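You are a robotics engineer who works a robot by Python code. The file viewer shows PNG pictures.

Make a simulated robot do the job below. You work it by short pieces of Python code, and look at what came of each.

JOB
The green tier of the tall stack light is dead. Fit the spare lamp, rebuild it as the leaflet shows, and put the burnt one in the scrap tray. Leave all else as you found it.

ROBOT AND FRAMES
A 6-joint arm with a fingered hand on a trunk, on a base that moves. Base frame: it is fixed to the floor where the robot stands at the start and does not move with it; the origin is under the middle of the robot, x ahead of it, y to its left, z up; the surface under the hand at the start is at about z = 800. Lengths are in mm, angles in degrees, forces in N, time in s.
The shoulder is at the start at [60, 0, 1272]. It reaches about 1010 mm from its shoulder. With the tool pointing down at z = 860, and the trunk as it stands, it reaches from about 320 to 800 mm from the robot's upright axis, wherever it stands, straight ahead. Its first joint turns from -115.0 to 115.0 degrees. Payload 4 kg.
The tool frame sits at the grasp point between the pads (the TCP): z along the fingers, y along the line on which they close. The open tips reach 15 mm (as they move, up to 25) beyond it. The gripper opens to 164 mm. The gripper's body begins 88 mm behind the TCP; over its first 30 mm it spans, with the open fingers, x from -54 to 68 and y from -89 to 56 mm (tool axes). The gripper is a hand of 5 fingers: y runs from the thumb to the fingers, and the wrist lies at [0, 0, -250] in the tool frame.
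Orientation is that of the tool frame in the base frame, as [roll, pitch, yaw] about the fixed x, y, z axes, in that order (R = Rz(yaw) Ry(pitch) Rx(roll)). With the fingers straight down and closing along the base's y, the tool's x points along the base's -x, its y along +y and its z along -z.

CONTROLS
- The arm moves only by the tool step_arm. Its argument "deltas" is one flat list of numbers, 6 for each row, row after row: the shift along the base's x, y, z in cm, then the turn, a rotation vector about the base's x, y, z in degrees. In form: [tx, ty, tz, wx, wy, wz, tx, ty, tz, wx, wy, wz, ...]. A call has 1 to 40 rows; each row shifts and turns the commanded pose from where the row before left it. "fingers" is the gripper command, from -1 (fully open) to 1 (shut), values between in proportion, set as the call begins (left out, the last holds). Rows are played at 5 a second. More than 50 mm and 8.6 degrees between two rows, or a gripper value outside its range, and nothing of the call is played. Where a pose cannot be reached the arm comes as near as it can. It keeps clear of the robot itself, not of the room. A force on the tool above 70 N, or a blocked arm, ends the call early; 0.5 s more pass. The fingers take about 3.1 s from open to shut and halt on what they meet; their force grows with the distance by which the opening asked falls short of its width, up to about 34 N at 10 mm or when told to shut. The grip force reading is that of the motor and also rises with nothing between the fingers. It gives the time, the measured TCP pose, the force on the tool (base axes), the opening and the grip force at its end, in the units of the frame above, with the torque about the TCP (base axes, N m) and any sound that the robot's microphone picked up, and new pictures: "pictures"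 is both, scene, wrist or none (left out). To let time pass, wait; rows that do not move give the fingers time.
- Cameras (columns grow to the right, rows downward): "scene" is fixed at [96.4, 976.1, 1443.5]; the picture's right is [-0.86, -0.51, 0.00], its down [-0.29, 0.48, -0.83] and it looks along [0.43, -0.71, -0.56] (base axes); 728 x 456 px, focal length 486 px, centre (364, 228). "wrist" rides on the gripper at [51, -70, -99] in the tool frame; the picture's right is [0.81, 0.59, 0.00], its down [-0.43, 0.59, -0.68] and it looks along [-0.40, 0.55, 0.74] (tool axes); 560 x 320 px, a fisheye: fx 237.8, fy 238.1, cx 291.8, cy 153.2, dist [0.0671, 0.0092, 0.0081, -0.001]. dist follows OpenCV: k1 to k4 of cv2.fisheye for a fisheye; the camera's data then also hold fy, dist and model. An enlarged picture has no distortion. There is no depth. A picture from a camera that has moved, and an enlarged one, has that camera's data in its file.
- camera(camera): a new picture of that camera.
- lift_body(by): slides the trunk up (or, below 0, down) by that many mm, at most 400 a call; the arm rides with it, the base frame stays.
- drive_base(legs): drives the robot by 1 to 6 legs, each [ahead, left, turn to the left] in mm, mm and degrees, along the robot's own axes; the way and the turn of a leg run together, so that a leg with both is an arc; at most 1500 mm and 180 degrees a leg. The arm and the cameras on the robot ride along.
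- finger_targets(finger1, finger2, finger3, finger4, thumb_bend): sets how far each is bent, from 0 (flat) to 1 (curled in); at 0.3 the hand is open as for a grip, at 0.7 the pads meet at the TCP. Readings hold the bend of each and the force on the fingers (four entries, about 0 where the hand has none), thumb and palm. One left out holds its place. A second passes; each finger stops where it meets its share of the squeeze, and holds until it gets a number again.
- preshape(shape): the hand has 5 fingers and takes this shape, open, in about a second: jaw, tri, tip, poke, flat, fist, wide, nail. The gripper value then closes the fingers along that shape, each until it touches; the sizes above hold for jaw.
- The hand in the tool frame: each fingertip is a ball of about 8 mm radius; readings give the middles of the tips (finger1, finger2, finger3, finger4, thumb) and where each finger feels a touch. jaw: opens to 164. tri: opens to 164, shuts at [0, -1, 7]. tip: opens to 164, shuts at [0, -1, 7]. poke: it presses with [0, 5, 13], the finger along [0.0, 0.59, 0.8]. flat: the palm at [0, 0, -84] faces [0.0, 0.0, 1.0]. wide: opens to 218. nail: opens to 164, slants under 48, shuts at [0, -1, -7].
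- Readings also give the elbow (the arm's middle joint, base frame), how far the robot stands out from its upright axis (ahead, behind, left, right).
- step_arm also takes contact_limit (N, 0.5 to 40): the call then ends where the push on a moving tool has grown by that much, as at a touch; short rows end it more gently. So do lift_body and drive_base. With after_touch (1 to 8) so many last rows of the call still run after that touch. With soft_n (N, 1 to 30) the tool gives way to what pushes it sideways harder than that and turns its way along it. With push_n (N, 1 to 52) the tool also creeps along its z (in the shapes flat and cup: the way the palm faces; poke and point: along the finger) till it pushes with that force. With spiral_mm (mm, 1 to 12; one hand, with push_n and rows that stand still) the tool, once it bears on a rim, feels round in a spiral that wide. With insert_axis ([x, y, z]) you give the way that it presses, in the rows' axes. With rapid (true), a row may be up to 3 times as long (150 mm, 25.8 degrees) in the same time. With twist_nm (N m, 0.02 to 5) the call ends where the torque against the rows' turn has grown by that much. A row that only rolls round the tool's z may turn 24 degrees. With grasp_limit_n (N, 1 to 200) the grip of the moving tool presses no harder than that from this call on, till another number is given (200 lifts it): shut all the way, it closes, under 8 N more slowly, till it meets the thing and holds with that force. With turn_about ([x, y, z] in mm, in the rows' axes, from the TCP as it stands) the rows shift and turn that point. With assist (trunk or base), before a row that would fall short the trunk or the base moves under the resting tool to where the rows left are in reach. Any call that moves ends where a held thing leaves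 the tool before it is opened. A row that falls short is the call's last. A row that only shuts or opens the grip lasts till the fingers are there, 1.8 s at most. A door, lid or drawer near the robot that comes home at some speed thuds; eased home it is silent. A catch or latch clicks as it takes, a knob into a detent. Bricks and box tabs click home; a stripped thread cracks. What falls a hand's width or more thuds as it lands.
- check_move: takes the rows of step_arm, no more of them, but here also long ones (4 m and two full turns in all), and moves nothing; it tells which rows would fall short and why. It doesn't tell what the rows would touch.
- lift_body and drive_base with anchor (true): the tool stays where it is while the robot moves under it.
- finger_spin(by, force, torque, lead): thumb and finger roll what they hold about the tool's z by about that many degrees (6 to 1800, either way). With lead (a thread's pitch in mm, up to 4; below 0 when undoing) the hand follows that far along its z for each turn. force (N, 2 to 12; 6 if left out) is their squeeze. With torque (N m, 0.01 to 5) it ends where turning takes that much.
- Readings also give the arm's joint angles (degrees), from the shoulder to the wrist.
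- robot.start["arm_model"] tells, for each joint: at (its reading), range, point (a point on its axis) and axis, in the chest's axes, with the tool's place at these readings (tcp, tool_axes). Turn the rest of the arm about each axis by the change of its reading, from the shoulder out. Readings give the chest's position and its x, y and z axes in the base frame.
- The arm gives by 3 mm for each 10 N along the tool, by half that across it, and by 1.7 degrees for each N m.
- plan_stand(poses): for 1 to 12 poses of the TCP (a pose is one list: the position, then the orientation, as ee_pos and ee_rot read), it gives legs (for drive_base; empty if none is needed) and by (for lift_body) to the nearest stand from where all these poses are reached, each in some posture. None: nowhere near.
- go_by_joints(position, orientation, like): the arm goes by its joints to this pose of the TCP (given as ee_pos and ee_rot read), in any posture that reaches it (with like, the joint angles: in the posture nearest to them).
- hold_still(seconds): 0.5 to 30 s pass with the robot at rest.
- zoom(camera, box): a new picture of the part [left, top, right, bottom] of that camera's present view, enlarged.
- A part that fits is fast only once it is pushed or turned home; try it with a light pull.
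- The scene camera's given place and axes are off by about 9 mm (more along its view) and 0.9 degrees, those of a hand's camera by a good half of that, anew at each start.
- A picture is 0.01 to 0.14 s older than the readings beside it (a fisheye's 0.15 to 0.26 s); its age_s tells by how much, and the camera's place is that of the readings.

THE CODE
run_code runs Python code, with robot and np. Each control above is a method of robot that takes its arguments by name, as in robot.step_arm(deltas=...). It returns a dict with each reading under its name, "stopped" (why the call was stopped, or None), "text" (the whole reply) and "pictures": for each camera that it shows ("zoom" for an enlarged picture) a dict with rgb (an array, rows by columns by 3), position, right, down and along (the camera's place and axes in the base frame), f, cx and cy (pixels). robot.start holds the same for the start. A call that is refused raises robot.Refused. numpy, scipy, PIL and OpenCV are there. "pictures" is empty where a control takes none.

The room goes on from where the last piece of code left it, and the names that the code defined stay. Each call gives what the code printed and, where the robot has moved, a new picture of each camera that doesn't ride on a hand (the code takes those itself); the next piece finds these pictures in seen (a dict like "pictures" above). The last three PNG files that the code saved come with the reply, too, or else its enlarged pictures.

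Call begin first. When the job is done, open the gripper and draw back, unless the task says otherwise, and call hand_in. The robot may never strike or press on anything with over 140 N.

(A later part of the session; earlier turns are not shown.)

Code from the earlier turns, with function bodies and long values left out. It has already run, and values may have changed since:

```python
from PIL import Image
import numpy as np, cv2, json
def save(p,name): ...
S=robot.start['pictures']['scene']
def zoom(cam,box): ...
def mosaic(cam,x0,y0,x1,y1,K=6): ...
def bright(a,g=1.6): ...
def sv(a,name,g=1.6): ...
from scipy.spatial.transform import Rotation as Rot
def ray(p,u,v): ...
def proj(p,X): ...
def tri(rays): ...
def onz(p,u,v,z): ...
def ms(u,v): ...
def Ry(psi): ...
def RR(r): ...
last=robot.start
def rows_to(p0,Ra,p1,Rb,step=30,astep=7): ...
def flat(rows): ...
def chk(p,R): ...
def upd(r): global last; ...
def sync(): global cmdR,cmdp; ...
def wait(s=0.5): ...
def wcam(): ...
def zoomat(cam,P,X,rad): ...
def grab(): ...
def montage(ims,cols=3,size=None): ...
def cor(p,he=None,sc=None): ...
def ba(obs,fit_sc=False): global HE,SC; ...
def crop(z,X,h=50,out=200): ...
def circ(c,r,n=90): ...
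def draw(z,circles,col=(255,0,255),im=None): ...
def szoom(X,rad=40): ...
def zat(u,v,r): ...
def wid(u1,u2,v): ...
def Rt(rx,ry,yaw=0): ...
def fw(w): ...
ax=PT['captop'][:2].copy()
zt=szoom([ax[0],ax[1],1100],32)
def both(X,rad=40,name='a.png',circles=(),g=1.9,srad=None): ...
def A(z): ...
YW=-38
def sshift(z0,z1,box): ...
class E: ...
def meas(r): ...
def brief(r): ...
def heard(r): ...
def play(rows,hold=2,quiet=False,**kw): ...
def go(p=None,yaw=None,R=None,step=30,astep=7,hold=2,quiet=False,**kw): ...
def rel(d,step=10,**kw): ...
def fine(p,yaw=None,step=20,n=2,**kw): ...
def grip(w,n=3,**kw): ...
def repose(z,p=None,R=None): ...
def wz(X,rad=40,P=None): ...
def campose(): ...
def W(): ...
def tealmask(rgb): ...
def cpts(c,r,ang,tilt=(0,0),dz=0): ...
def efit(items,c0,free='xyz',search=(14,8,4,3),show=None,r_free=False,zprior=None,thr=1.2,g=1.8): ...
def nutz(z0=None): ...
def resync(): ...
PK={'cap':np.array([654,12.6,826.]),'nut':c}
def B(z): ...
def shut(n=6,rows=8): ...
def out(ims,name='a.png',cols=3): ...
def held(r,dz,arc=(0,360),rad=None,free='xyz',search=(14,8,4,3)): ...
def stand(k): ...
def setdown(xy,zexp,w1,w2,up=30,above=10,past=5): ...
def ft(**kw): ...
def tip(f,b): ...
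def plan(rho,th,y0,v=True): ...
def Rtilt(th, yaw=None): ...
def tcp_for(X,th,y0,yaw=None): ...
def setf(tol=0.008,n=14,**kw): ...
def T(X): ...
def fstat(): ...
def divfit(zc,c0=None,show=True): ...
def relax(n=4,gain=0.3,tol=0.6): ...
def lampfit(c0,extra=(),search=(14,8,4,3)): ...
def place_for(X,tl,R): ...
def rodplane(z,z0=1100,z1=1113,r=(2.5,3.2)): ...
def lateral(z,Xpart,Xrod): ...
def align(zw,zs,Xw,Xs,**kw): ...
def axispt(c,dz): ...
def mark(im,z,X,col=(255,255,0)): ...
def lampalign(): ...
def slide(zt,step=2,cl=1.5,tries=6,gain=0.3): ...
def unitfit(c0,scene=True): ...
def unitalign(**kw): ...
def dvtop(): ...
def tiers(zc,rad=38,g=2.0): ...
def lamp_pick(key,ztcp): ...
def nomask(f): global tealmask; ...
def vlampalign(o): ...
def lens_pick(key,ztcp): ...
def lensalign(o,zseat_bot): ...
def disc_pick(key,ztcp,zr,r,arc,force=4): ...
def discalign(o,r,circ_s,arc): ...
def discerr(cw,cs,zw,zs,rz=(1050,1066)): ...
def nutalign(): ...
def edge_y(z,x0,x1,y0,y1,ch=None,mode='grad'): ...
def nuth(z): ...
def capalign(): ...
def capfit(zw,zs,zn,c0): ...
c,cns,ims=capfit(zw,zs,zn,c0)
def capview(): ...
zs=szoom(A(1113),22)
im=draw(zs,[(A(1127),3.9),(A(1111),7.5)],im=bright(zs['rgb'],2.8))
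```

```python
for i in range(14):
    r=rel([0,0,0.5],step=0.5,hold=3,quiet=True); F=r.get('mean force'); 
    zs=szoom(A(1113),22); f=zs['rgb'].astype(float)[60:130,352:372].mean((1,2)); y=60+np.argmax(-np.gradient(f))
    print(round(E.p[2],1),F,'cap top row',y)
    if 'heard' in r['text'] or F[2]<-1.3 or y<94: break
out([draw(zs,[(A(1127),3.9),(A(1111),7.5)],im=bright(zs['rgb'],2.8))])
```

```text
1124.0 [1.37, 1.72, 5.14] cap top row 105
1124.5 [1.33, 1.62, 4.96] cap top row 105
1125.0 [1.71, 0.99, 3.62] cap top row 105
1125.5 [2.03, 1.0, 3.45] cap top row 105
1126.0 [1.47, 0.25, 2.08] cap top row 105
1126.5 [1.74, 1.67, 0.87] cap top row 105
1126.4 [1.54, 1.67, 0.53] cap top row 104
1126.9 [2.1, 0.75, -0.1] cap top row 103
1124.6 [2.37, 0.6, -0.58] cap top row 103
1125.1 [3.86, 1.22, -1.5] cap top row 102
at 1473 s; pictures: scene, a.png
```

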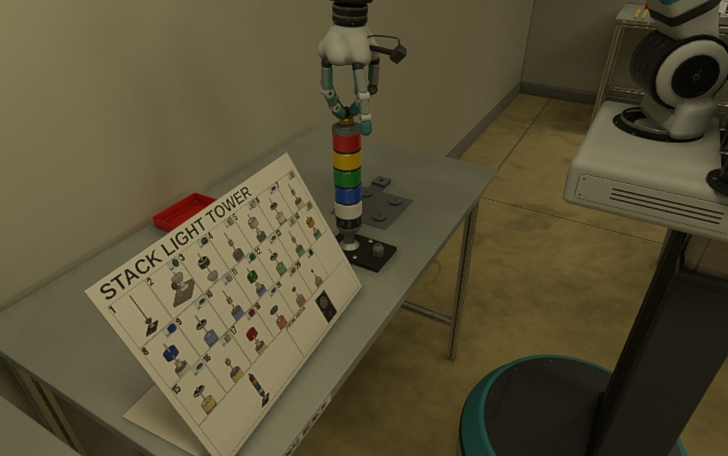

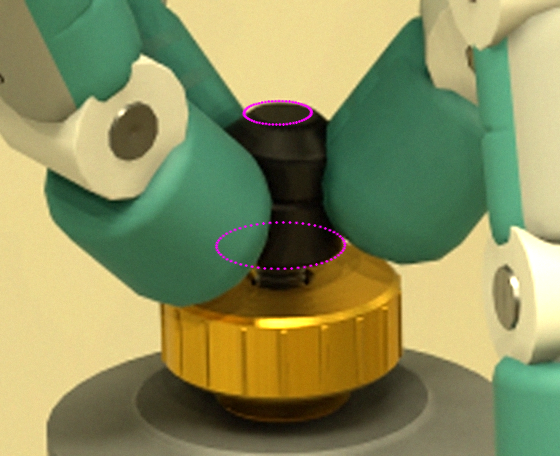

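```python
rel([0.6,0.2,-1.5],quiet=True)
grip(22,3,grasp_limit_n=20); grip(40,3); resync()
rel([0,0,45],step=5,contact_limit=3,quiet=True)
def caprow(z,x0=350,x1=370):
    c=proj(cor(z),A(1127)); u=int(round(c[0])); v=int(round(c[1])); f=z['rgb'].astype(float)[v-30:v+10,u-6:u+7].mean((1,2)); g=np.clip(-np.gradient(f),0,None)**2; j=np.argmax(g); w=g[j-3:j+4]; y=v-30+j-3+(w*np.arange(7)).sum()/w.sum()
    return (c[1]-y)*np.linalg.norm(A(1127)-cor(z)['position'])/z['f']
zn_=szoom([ax[0],ax[1],1100],32); print('top edge above model: original',caprow(zt),'now',caprow(zn_))
go([560,225,1185],YW,quiet=True)
r=upd(robot.preshape(shape='poke')); wait(1); print(last['fingertips'],last['bend'])
out([bright(zt['rgb'],2.2),bright(zn_['rgb'],2.2),szoom(E.p+[0,0,-5],50)])
```

```text
top edge above model: original 1.4407308529184675 now 0.9186785554407857
[[26.1, -9.4, -32.4], [16.2, 21.1, -31.4], [-16.2, 22.1, -30.7], [-26.1, -8.1, -32.6], [-0.1, -0.4, 6.9]] [0.75, 0.76, 0.75, 0.76, 0.82]
at 1483 s; pictures: scene, a.png
```

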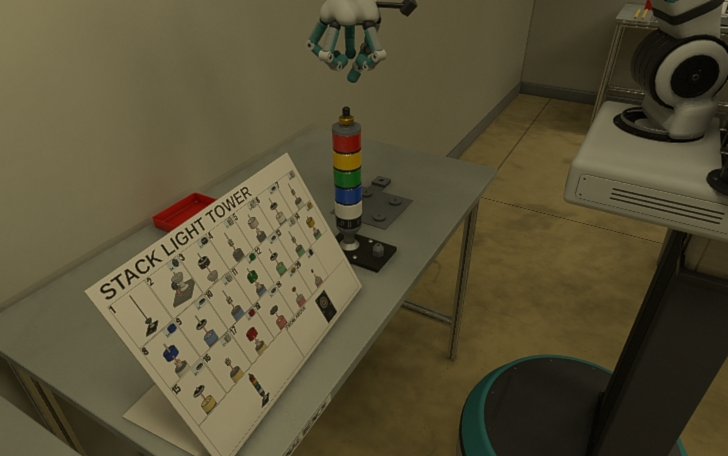

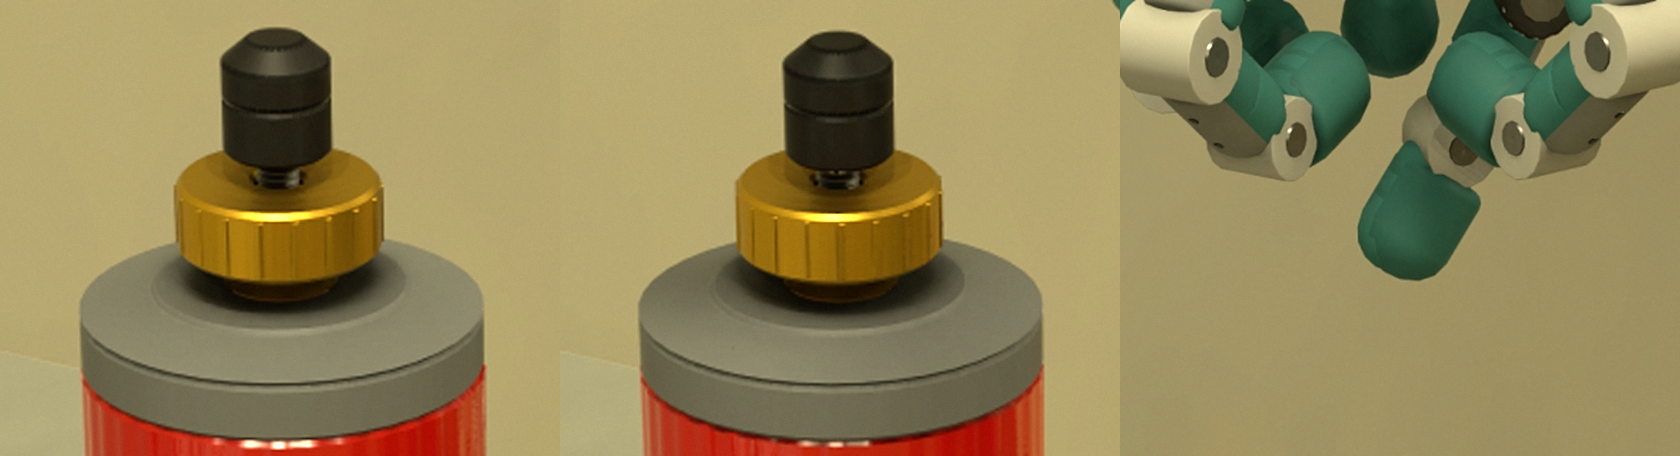

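```python
print(E.p, E.R)
r=robot.hold_still(seconds=0.5)
print(r['text'])
```

```text
[ 560.    225.18 1185.18] [[-0.79  0.62  0.  ]
 [ 0.62  0.79  0.  ]
 [-0.    0.   -1.  ]]
time: 1483.8
ee_pos: [560.0, 225.6, 1185.4]
ee_rot: [179.6, 0.3, 141.9]
wrist_force: [-0.4, 0.0, 0.4]
mean force: [0.04, -0.09, 0.01]
torque: [-0.01, 0.0, 0.0]
gripper_width: 0.0
finger_force: 0.0
shape: poke
bend: [0.75, 0.76, 0.75, 0.76, 0.82]
finger forces: [0.1, 0.0, 0.1, 0.1, 0.0, 0.0]
fingertips: [[26.1, -9.4, -32.4], [16.2, 21.1, -31.4], [-16.2, 22.1, -30.7], [-26.1, -8.1, -32.6], [-0.1, -0.4, 6.9]]
joint angles: [-24.1, 18.7, 0.0, 90.9, 0.0, 69.9, -27.7]
elbow: [196.4, 60.1, 1533.7]
trunk travel left (down, up): [-741.0, 249.0]
robot x, y, heading: [-1.5, -2.5, -0.2]
stands out: [647.0, 308.0, 313.0, 308.0]
chest position: [1.5, 2.0, 1212.7]
chest axes: [[1.0, 0.0, -0.0013], [0.0, 1.0, -0.0016], [0.0013, 0.0016, 1.0]]
at 1484 s; pictures: scene
```

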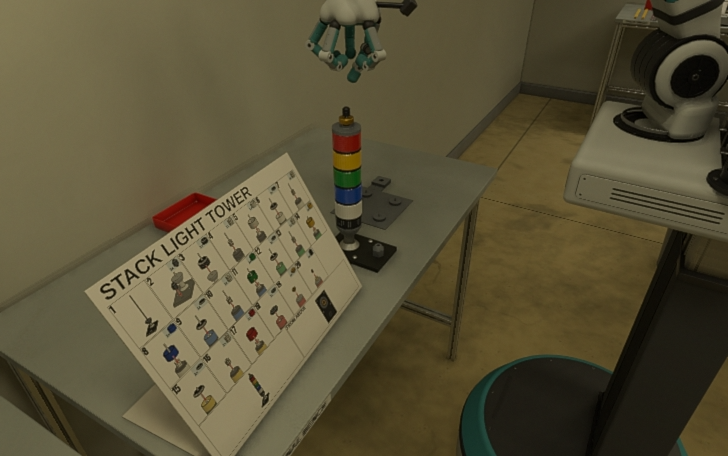

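```python
tip=np.array(last['fingertips'][4]); off=E.R@tip; print(off)
go([566.5-off[0],236.2-off[1],1160],YW,step=10,hold=3)
P=W()
z=wz(A(1127),35,P); s=szoom(A(1130),35)
out([P,z,s])
```

```text
[-0.13 -0.37 -6.9 ]
t 1485.1 est [ 566.8  236.6 1159.7] read [567.2, 236.5, 1158.7] [-179.8, 0.0, 141.9] F [0.27, 0.21, -0.08] w 0.0 ff [0.1, 0.0, 0.0, 0.0, 0.1, 0.1] stop
at 1485 s; pictures: scene, a.png
```

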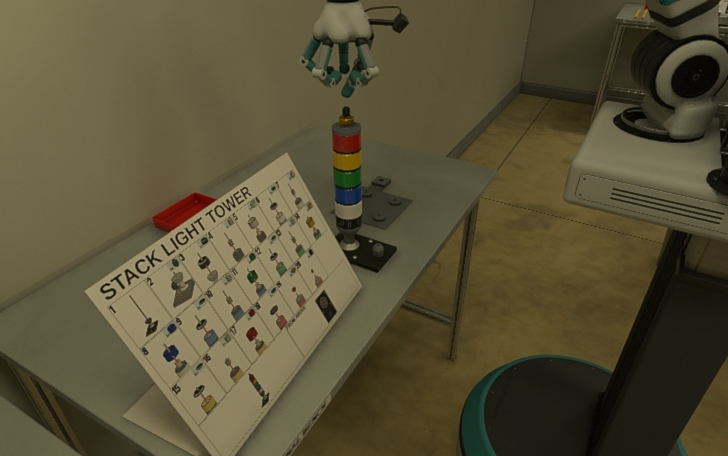

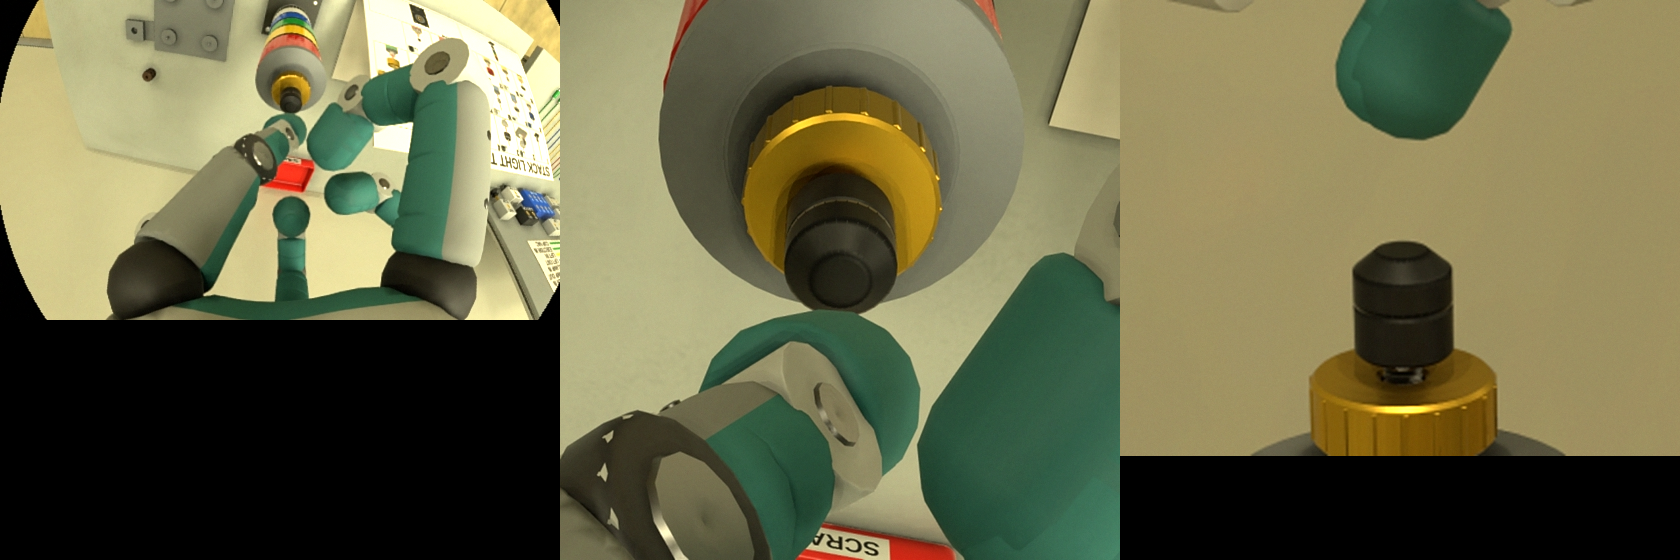

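```python
go([566.6+1.5,236.5+1.2,1147],YW,step=5,hold=3,quiet=True)
s0=szoom(A(1127),22)
r=go([566.6+1.5,236.5+1.2,1137],step=1,contact_limit=1.5)
wait(0.6); fstat()
s=szoom(A(1127),22); z=wz(A(1127),25)
print(caprow(s0))
out([s0,s,z])
```

```text
t 1488.5 est [ 568.1  237.7 1140.8] read [567.9, 237.0, 1140.8] [-179.8, 0.0, 141.9] F [0.2, -0.2, 0.5] w 0.0 ff [0.0, 0.0, 0.0, 0.1, 0.5, 0.1] stop stopped in row 8: the force on the tool changed by as much a
bend [0.75, 0.76, 0.75, 0.76, 0.82] ff [0.0, 0.0, 0.0, 0.0, 1.1, 0.1] F [0.21, 0.16, 0.87] T [0.01, 0.01, 0.01] ['touch: [-, -, -, -, [0.5, -0.2, 16.2]]'] [[16.2, 21.1, -31.4], [-16.2, 22.1, -30.7], [0.5, 0.6, 6.9]]
0.9048067651754647
at 1489 s; pictures: scene, a.png
```

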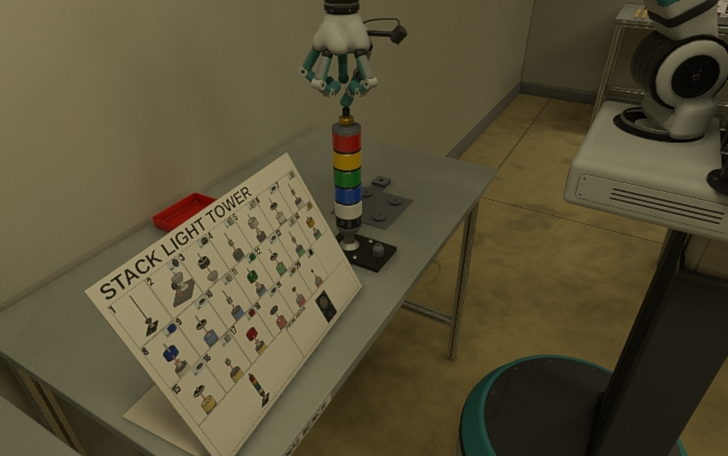

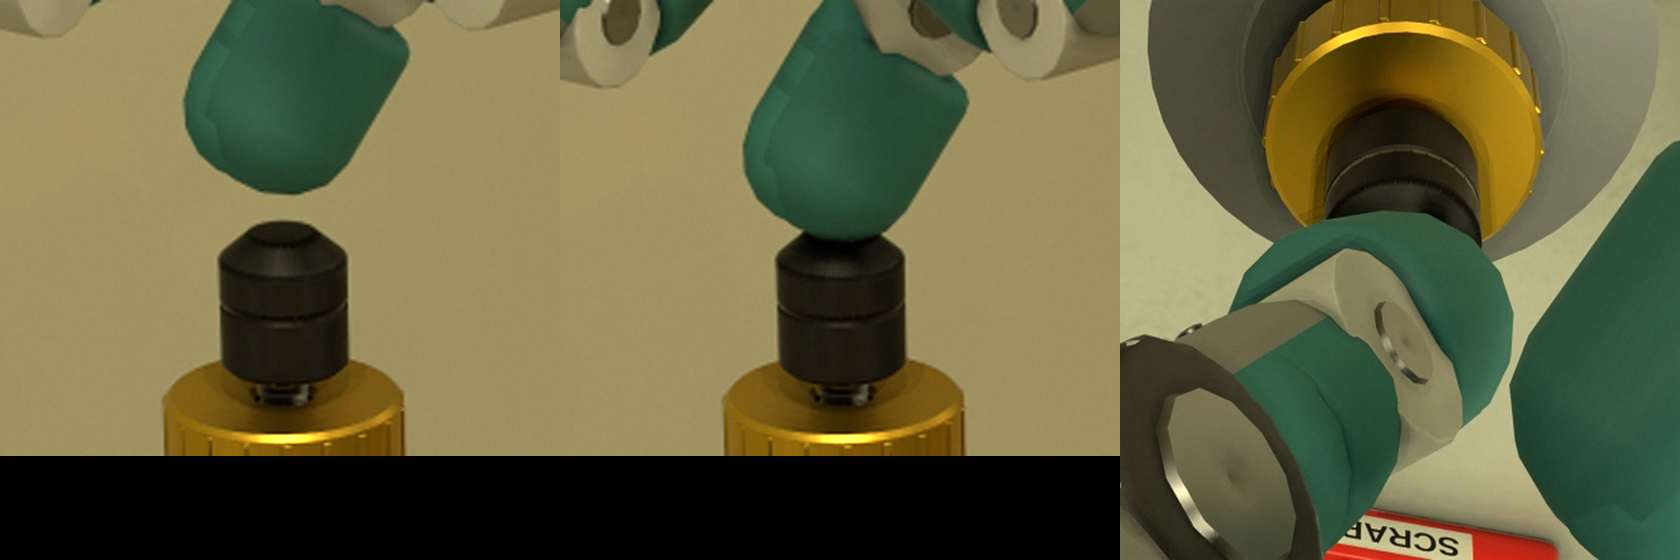

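```python
for i in range(12):
    r=rel([0,0,-0.8],step=0.8,hold=3,quiet=True)
    F=np.array(last.get('mean force',last['wrist_force']))
    print(round(E.p[2],1),F,last['finger forces'],last['fingertips'][4],[l for l in last['text'].split('\n') if l.startswith('touch')])
    if F[2]>12 or np.hypot(*F[:2])>3: break
s=szoom(A(1127),22); z=wz(A(1127),25)
out([s0,s,z])
```

```text
1140.1 [0.04 0.42 1.82] [0.0, 0.0, 0.0, 0.0, 2.1, 0.0] [0.9, 0.6, 5.6] ['touch: [-, -, -, -, [2.1, -0.3, 15.0]]']
1139.3 [ 0.14 -0.06  2.71] [0.1, 0.0, 0.0, 0.0, 2.9, 0.1] [0.4, 0.5, 5.8] ['touch: [-, -, -, -, [2.1, 0.3, 14.9]]']
1138.5 [ 0.57 -0.1   5.72] [0.1, 0.0, 0.1, 0.1, 5.1, 0.0] [0.4, 0.5, 5.8] ['touch: [-, -, -, -, [1.2, -0.7, 16.2]]']
1137.7 [0.45 0.16 5.86] [0.0, 0.0, 0.1, 0.1, 7.0, 0.0] [-0.3, 0.7, 5.2] ['touch: [-, -, -, -, [-0.6, 0.3, 14.9]]']
1136.9 [-0.14  0.78  8.41] [0.0, 0.0, 0.1, 0.0, 8.1, 0.0] [-0.3, 0.7, 5.2] ['touch: [-, -, -, -, [0.6, -0.3, 15.1]]']
['heard: snap']
1136.1 [-0.82  0.88  9.83] [0.0, 0.0, 0.0, 0.0, 9.0, 0.0] [0.2, 0.0, 6.8] ['touch: [-, -, -, -, [0.6, -0.6, 16.0]]']
1135.3 [-0.37 -0.71 11.7 ] [0.1, 0.0, 0.0, 0.1, 12.3, 0.1] [0.2, 0.0, 6.8] ['touch: [-, -, -, -, [0.7, 0.1, 14.6]]']
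1134.5 [-1.72 -0.71 12.73] [0.1, 0.0, 0.1, 0.0, 13.1, 0.1] [-0.4, 0.0, 6.5] ['touch: [-, -, -, -, [1.0, -1.3, 16.3]]']
at 1497 s; pictures: scene, a.png
```

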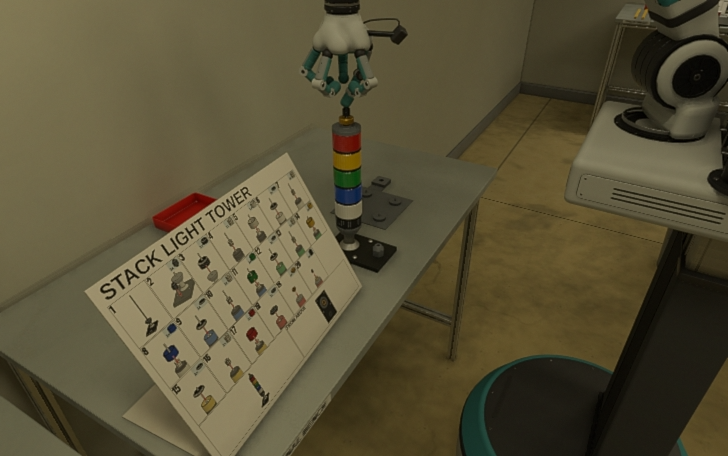

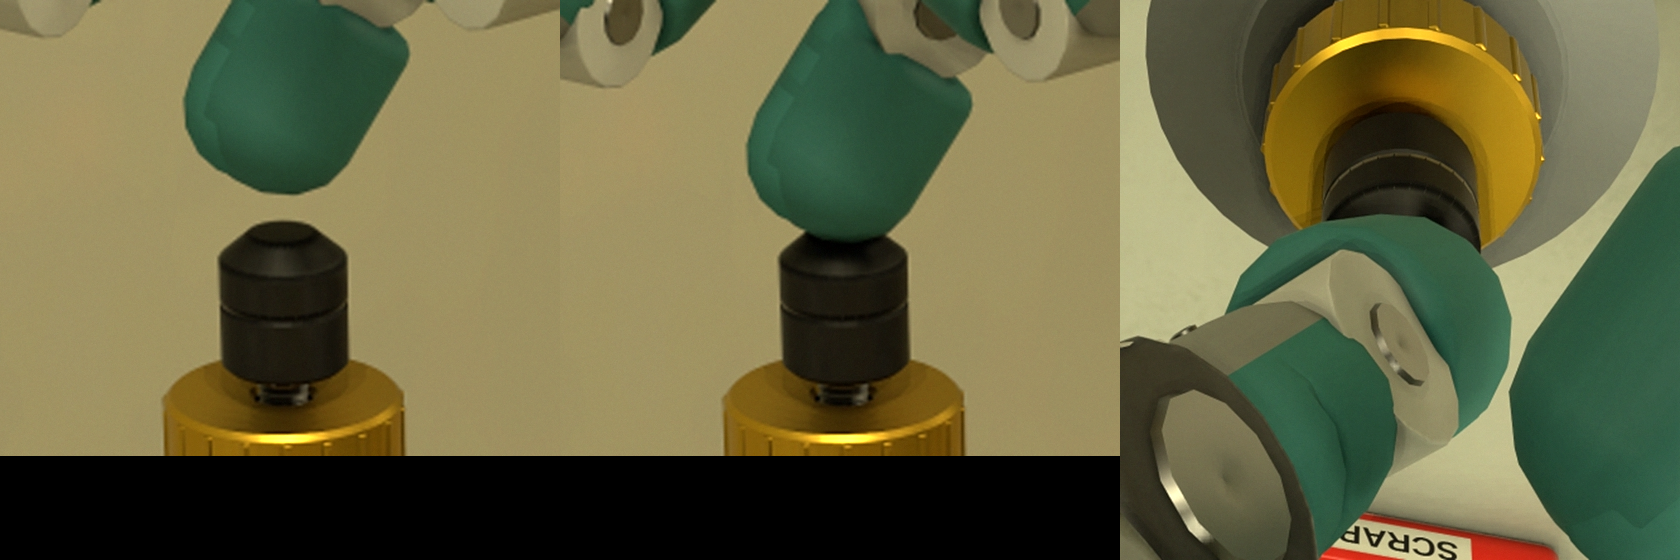

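```python
rel([0,0,10],step=2,quiet=True)
go([560,215,1200],YW,step=15,hold=3)
s=szoom(A(1127),22); print(caprow(s))
s2=szoom(A(1000),140)
P=W()
out([s,s2,P])
```

```text
t 1500.6 est [ 560.   215.1 1200.3] read [559.7, 215.5, 1200.5] [-179.8, 0.1, 141.9] F [-0.24, 0.01, 0.18] w 0.0 ff [0.1, 0.0, 0.0, 0.0, 0.0, 0.1] stop 
1.4419555315293484
at 1501 s; pictures: scene, a.png
```

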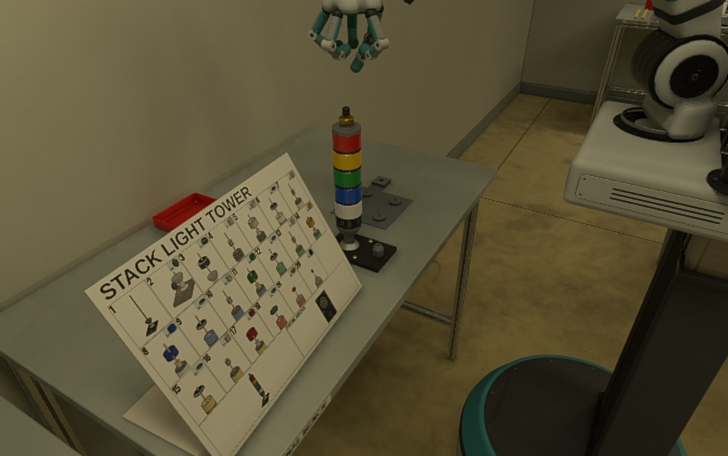

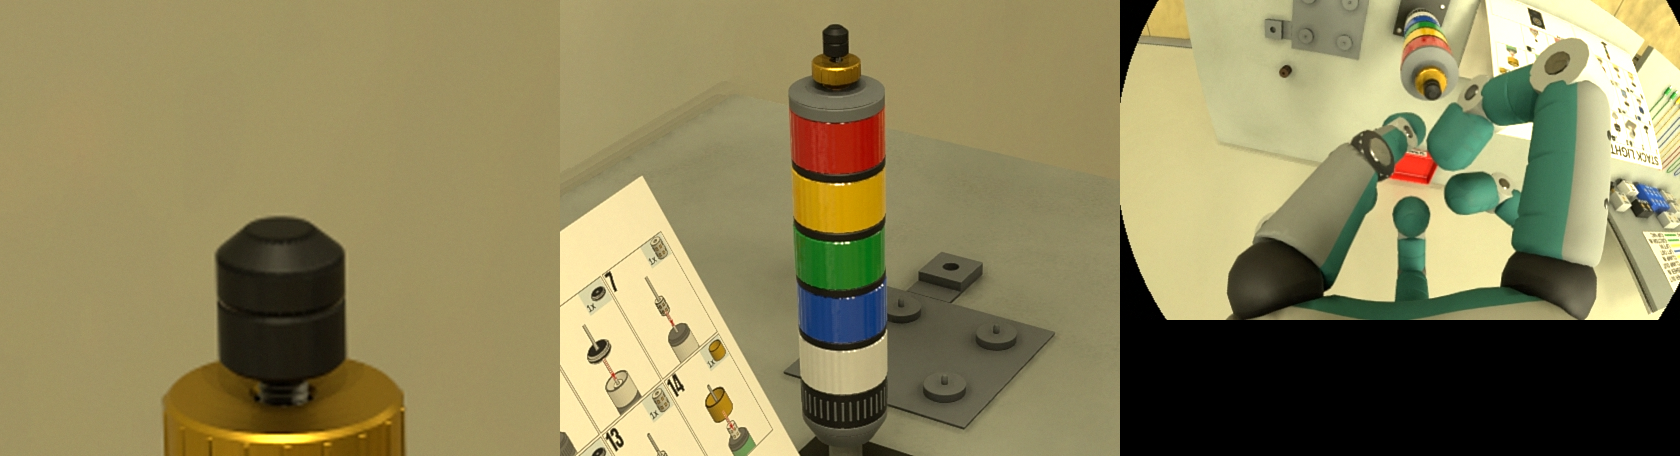

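```python
a=zoom('scene',[225,255,375,375]); b=zoom('scene',[320,215,410,285]); c=zoom('scene',[170,335,320,445])
for n,i in zip('abc',(a,b,c)): Image.fromarray(bright(i['rgb'],1.7)).save(n+'.png')
```

```text
at 1501 s; pictures: a.png, b.png, c.png
```

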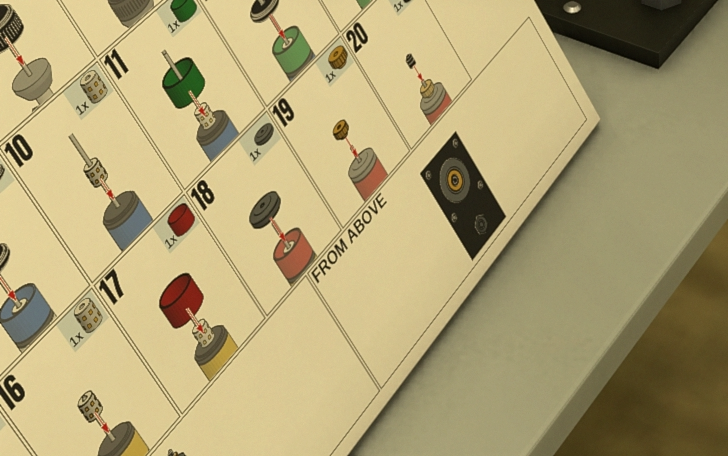

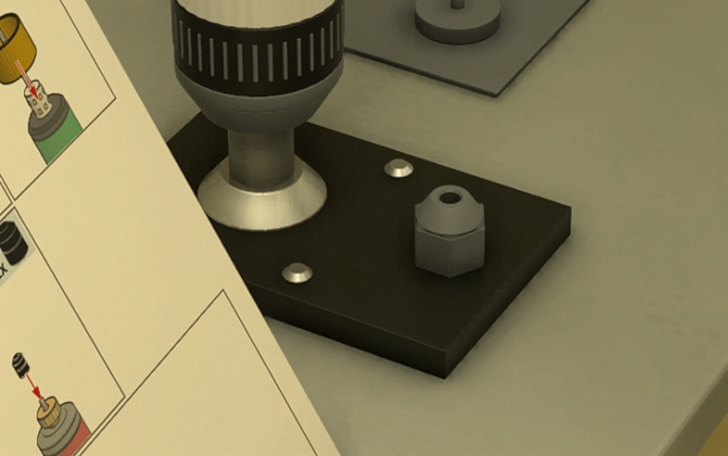

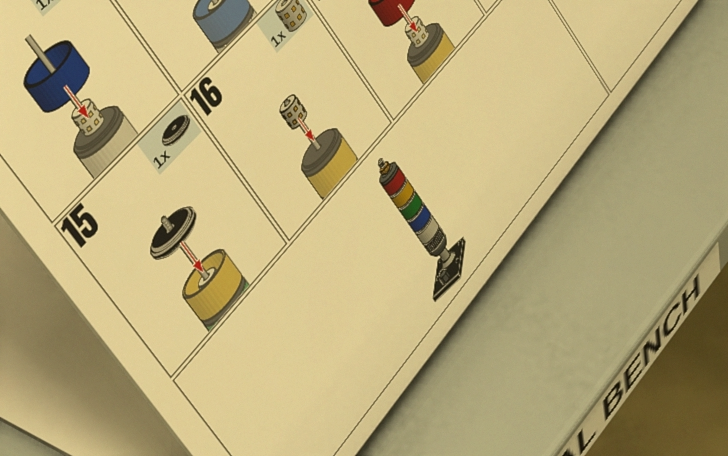

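```python
go([660,20,1200],YW,step=30,hold=2,quiet=True)
r=upd(robot.preshape(shape='jaw'))
r=grip(164,8)
P1=W()
go([720,20,1100],YW,step=30,hold=3,quiet=True)
P2=W()
z1=wz([965,325,810],130,P2)
s=szoom([965,325,810],110)
out([P1,P2,z1,s],cols=2)
```

```text
at 1507 s; pictures: scene, a.png
```

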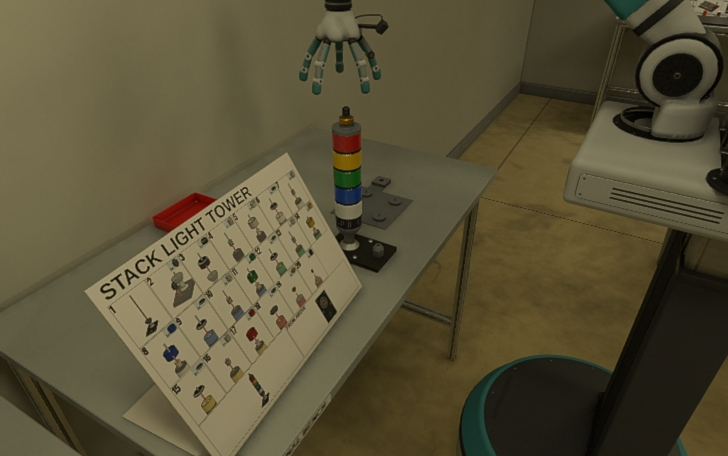

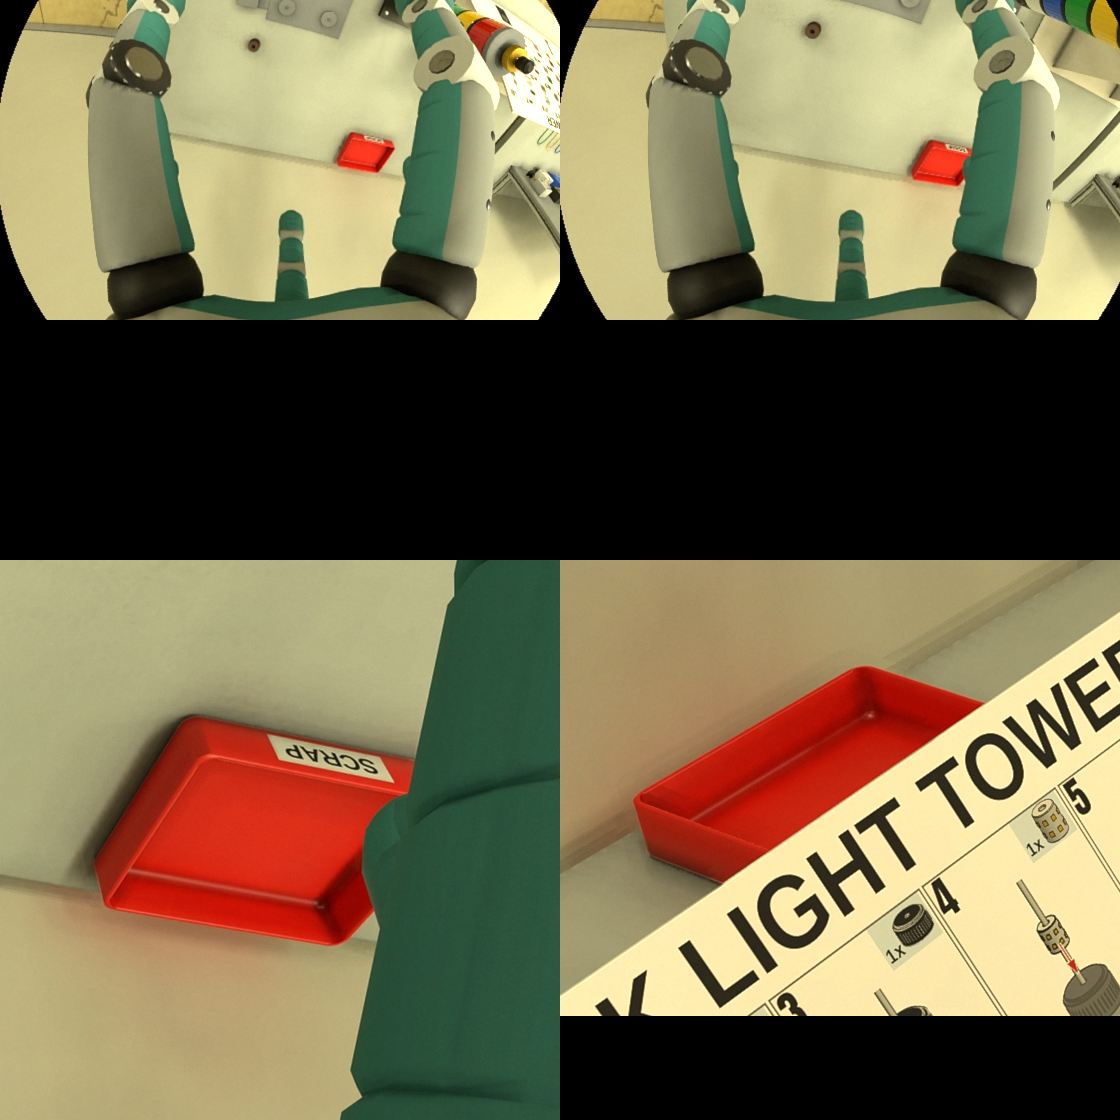

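```python
print(z1['rgb'].shape,s['rgb'].shape)
go([700,60,1130],YW,step=30,hold=3,quiet=True)
P3=W(); z3=wz([965,325,810],130,P3)
Image.fromarray(bright(z3['rgb'],1.6)).save('a.png'); Image.fromarray(bright(s['rgb'],1.9)).save('b.png'); print(z3['rgb'].shape)
```

```text
(560, 560, 3) (456, 728, 3)
(560, 560, 3)
at 1508 s; pictures: scene, a.png, b.png
```

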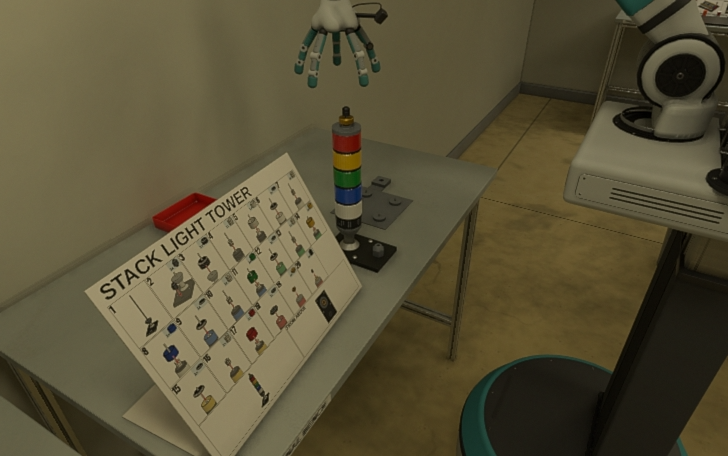

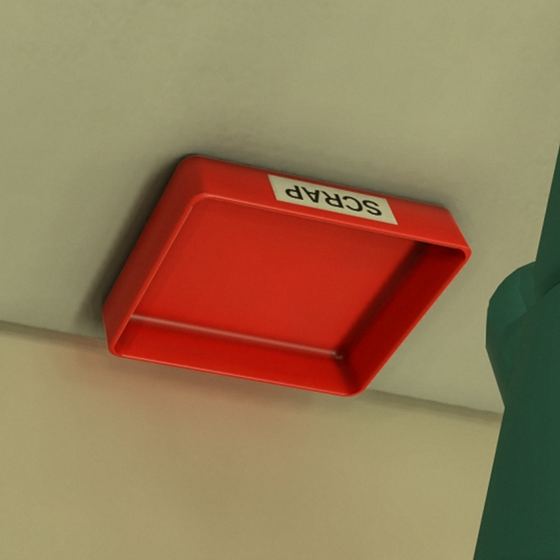

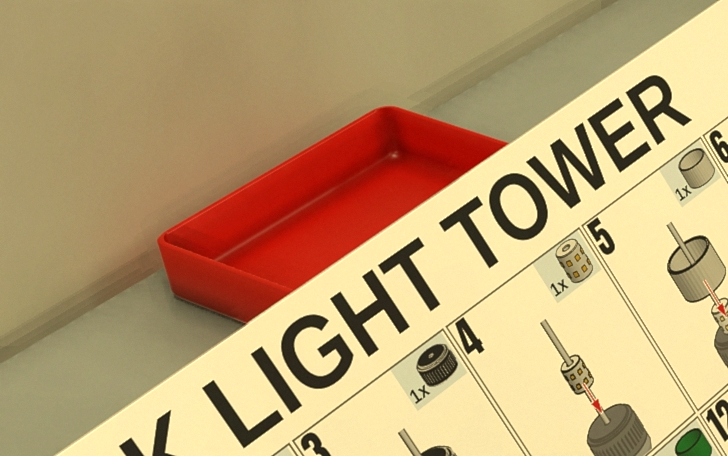

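```python
q3=cor(z3); qs=cor(s)
fr,e1=tri([ray(q3,106,355),ray(qs,388,104)]); fl,e2=tri([ray(q3,356,397),ray(qs,155,240)])
print(fr,e1,fl,e2)
zr=(fr[2]+fl[2])/2
for uv in[(195,192),(474,250),(356,397),(106,355)]: print('rim',onz(q3,*uv,zr))
for uv in[(186,152),(447,207)]: print('foot',onz(q3,*uv,800))
for uv in[(0,324),(100,340),(380,395),(500,415)]: print('edge',onz(q3,*uv,800))
print('floor corner',tri([ray(q3,338,356),ray(q3,338,356.001)]) if False else onz(q3,338,356,802), onz(qs,393,156,802))
for xy in [(960,320),(940,300)]:
  for yw in (-38,0,-90,40):
    R=Ry(yw); e=Rot.from_matrix(R).as_euler('xyz',degrees=True).tolist()
    print(xy,yw,robot.plan_stand(poses=[[*xy,825,*e],[*xy,950,*e]])['text'][:300])
```

```text
[1014.65  260.58  830.89] [2.2030171509110357, 2.203017150910808] [1011.11  398.38  830.58] [1.7936799873160596, 1.7936799873161273]
rim [908.29 258.11 830.74]
rim [905.8  397.02 830.74]
rim [1013.43  399.79  830.74]
rim [1017.87  262.    830.74]
foot [909.74 260.65 800.  ]
foot [906.83 395.6  800.  ]
edge [1040.98  216.41  800.  ]
edge [1038.46  271.67  800.  ]
edge [1038.76  439.81  800.  ]
edge [1036.11  515.27  800.  ]
floor corner [1014.13  398.65  802.  ] [1013.75  263.49  802.  ]
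(960, 320) -38 legs: [[300.0, 225.0, 0.0]]
by: -100.0
(960, 320) 0 legs: [[300.0, 225.0, 0.0]]
by: -100.0
(960, 320) -90 legs: [[300.0, 225.0, 0.0]]
by: -100.0
(960, 320) 40 legs: [[375.0, 150.0, 0.0]]
by: 100.0
(940, 300) -38 legs: [[300.0, 150.0, 0.0]]
by: 0.0
(940, 300) 0 legs: [[300.0, 150.0, 0.0]]
by: 0.0
(940, 300) -90 legs: [[300.0, 150.0, 0.0]]
by: 0.0
(940, 300) 40 legs: [[300.0, 150.0, 0.0]]
by: 0.0
at 1508 s; pictures: scene
```

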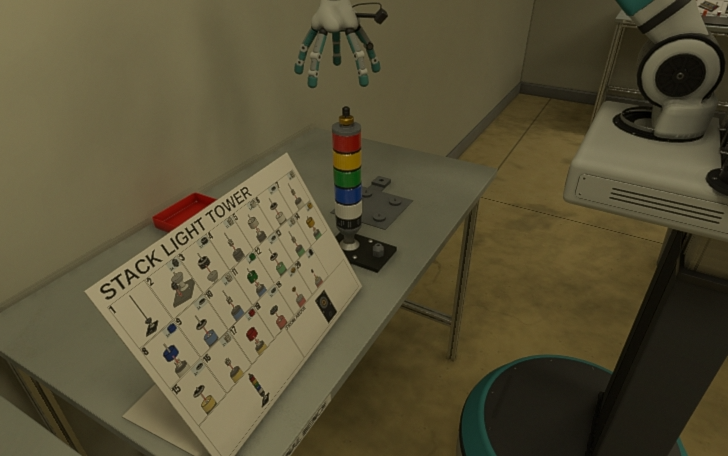

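```python
import json
print(json.dumps(robot.start['arm_model'],default=lambda o:np.array(o).tolist())[:3000])
Sn=seen['scene']; q=cor(S)
for zt in (1190,1213,1240):
    print(zt,[onz(q,*uv,zt).round() for uv in[(570,166),(606,100),(728,198),(655,125)]])
a=zoom('scene',[400,150,728,356]); b=zoom('scene',[380,260,700,456]); c=zoom('scene',[528,0,728,250])
for n,i in zip('abc',(a,b,c)): Image.fromarray(bright(i['rgb'],2.4)).save(n+'.png')
```

```text
{"at": [-6.7, 8.67, 0.0, 112.28, -0.02, 59.06, -83.27], "range": [[-112.0, 112.0], [-18.0, 155.0], [0.0, 0.0], [2.0, 147.0], [-164.0, 164.0], [-81.0, 81.0], [-172.0, 172.0]], "point": [[58.7, -1.2, -99.6], [58.6, -1.3, 0.4], [74.4, 0.4, 105.0], [149.3, 9.0, 343.4], [279.4, 24.3, 310.4], [513.7, 52.0, 169.4], [513.8, 52.1, 99.4]], "axis": [[0.0011, 0.001, -1.0], [-0.1168, 0.9932, 0.0009], [0.0, 0.0, 0.0], [-0.1168, 0.9932, 0.0009], [0.8524, 0.1007, -0.5131], [-0.117, 0.9931, 0.0006], [0.0011, 0.0007, -1.0]], "slides": [false, false, false, false, false, false, false], "tcp": [514.0, 52.2, -80.6], "tool_axes": [[-1.0, 0.0002, -0.0011], [0.0002, 1.0, 0.0007], [0.0011, 0.0007, -1.0]]}
1190 [array([ 146.,  418., 1190.]), array([ 145.,  157., 1190.]), array([  -7.,  412., 1190.]), array([  72.,  231., 1190.])]
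1213 [array([ 142.,  469., 1213.]), array([ 140.,  232., 1213.]), array([   2.,  463., 1213.]), array([  74.,  299., 1213.])]
1240 [array([ 136.,  528., 1240.]), array([ 135.,  319., 1240.]), array([  13.,  523., 1240.]), array([  77.,  379., 1240.])]
at 1508 s; pictures: a.png, b.png, c.png
```

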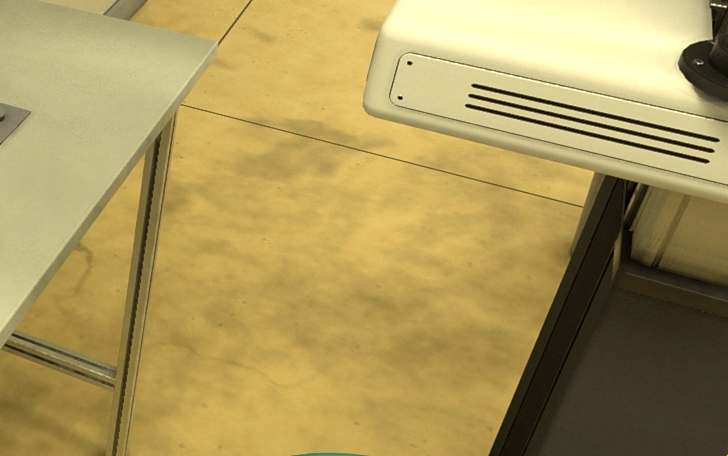

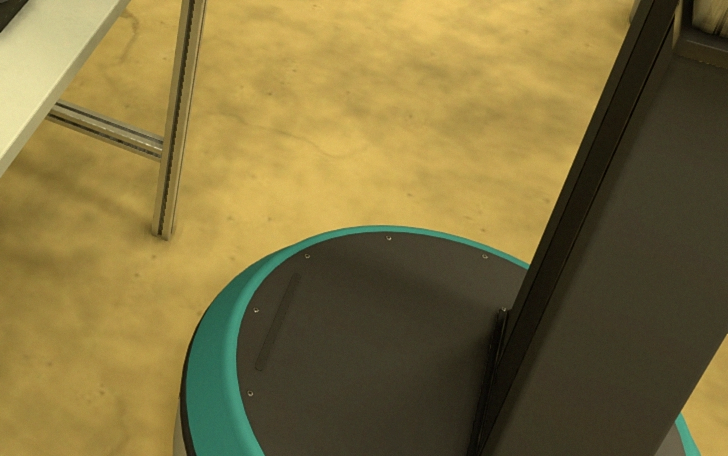

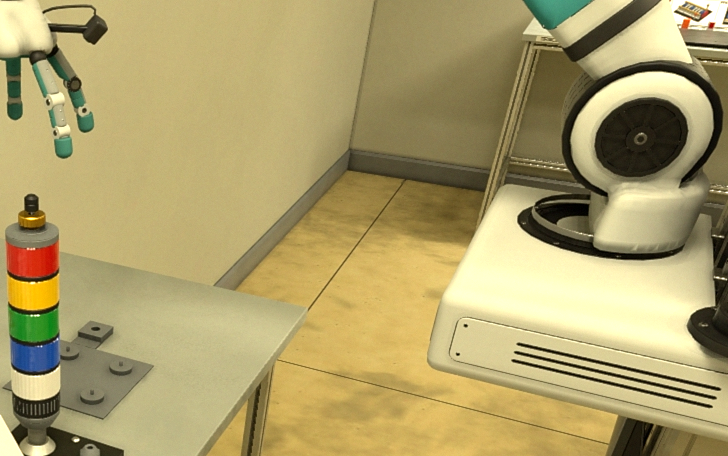

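```python
X=PK['burnt']; print(X)
go([X[0],X[1],1000],YW,quiet=True); grip(44,8,grasp_limit_n=20); print(last['gripper_width'])
go([X[0],X[1],900],YW,quiet=True); W(); go([X[0],X[1],852],YW,step=10,hold=3,quiet=True)
P=W(); z=wz([X[0],X[1],818],30,P); c=efit([(z,[(0,11.5,0,360)])],[X[0],X[1],823.3],'xy'); print('lamp at',c,efit.info); ims=efit.ims
out(ims+[P])
```

```text
[744.58 -34.06 823.5 ]
44.8
Traceback (most recent call last):
  File "code131", line 4, in <module>
    P=W(); z=wz([X[0],X[1],818],30,P); c=efit([(z,[(0,11.5,0,360)])],[X[0],X[1],823.3],'xy'); print('lamp at',c,efit.info); ims=efit.ims
                                         ~~~~^^^^^^^^^^^^^^^^^^^^^^^^^^^^^^^^^^^^^^^^^^^^^^^
  File "code23", line 46, in efit
    s=least_squares(res,x[idx],loss='cauchy',f_scale=max(sr/5,0.7)); x[idx]=s.x
  File "code23", line 45, in res
    return np.concatenate(o)
           ~~~~~~~~~~~~~~^^^
ValueError: need at least one array to concatenate
at 1517 s; pictures: scene, 1490_zoom.png
```

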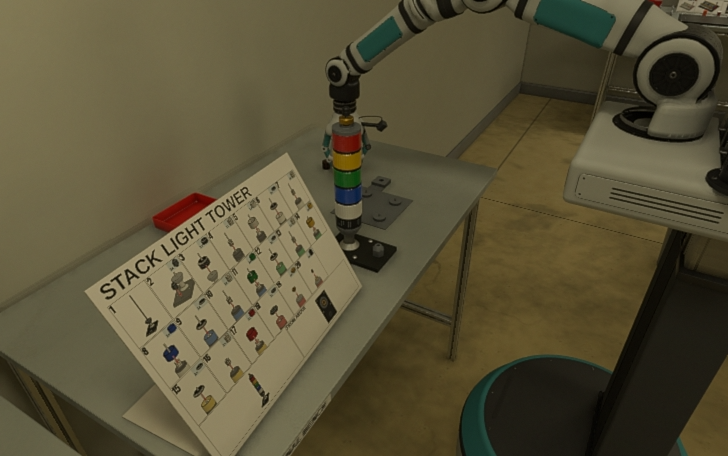

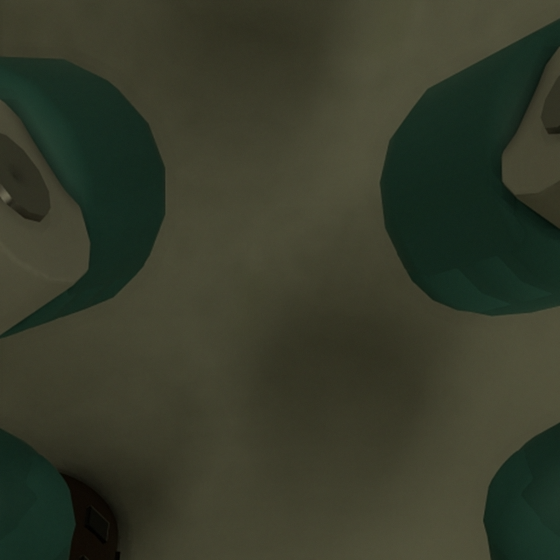

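```python
wait(0.5); fstat(); print(E.p,last['ee_pos'],last['ee_rot'])
print('P1',onz(cor(P1),254,45,815),'P2',onz(cor(P2),253,30,815))
P=W(); z=wz([765,-65,815],50,P); s=szoom([760,-50,820],50)
def crop(P,u,v,h=35): 
    im=bright(P['rgb'],1.9); return cv2.resize(im[max(v-h,0):v+h,u-h:u+h],(560,560),interpolation=cv2.INTER_CUBIC)
out([P,z,s,crop(P1,254,45),crop(P2,253,35)])
```

```text
bend [0.59, 0.59, 0.6, 0.59, 0.59] ff [0.0, 0.0, 0.0, 0.1, 0.1, 0.0] F [0.11, -0.18, 0.13] T [0.0, 0.02, -0.01] [] [[18.1, 24.2, 6.9], [-18.9, 23.8, 6.3], [0.1, -29.9, 5.9]]
[744.53 -34.47 851.92] [745.4, -34.6, 851.5] [-179.8, -0.1, 142.0]
P1 [744.78 -32.43 815.  ] P2 [745.26 -33.2  815.  ]
at 1518 s; pictures: scene, a.png
```

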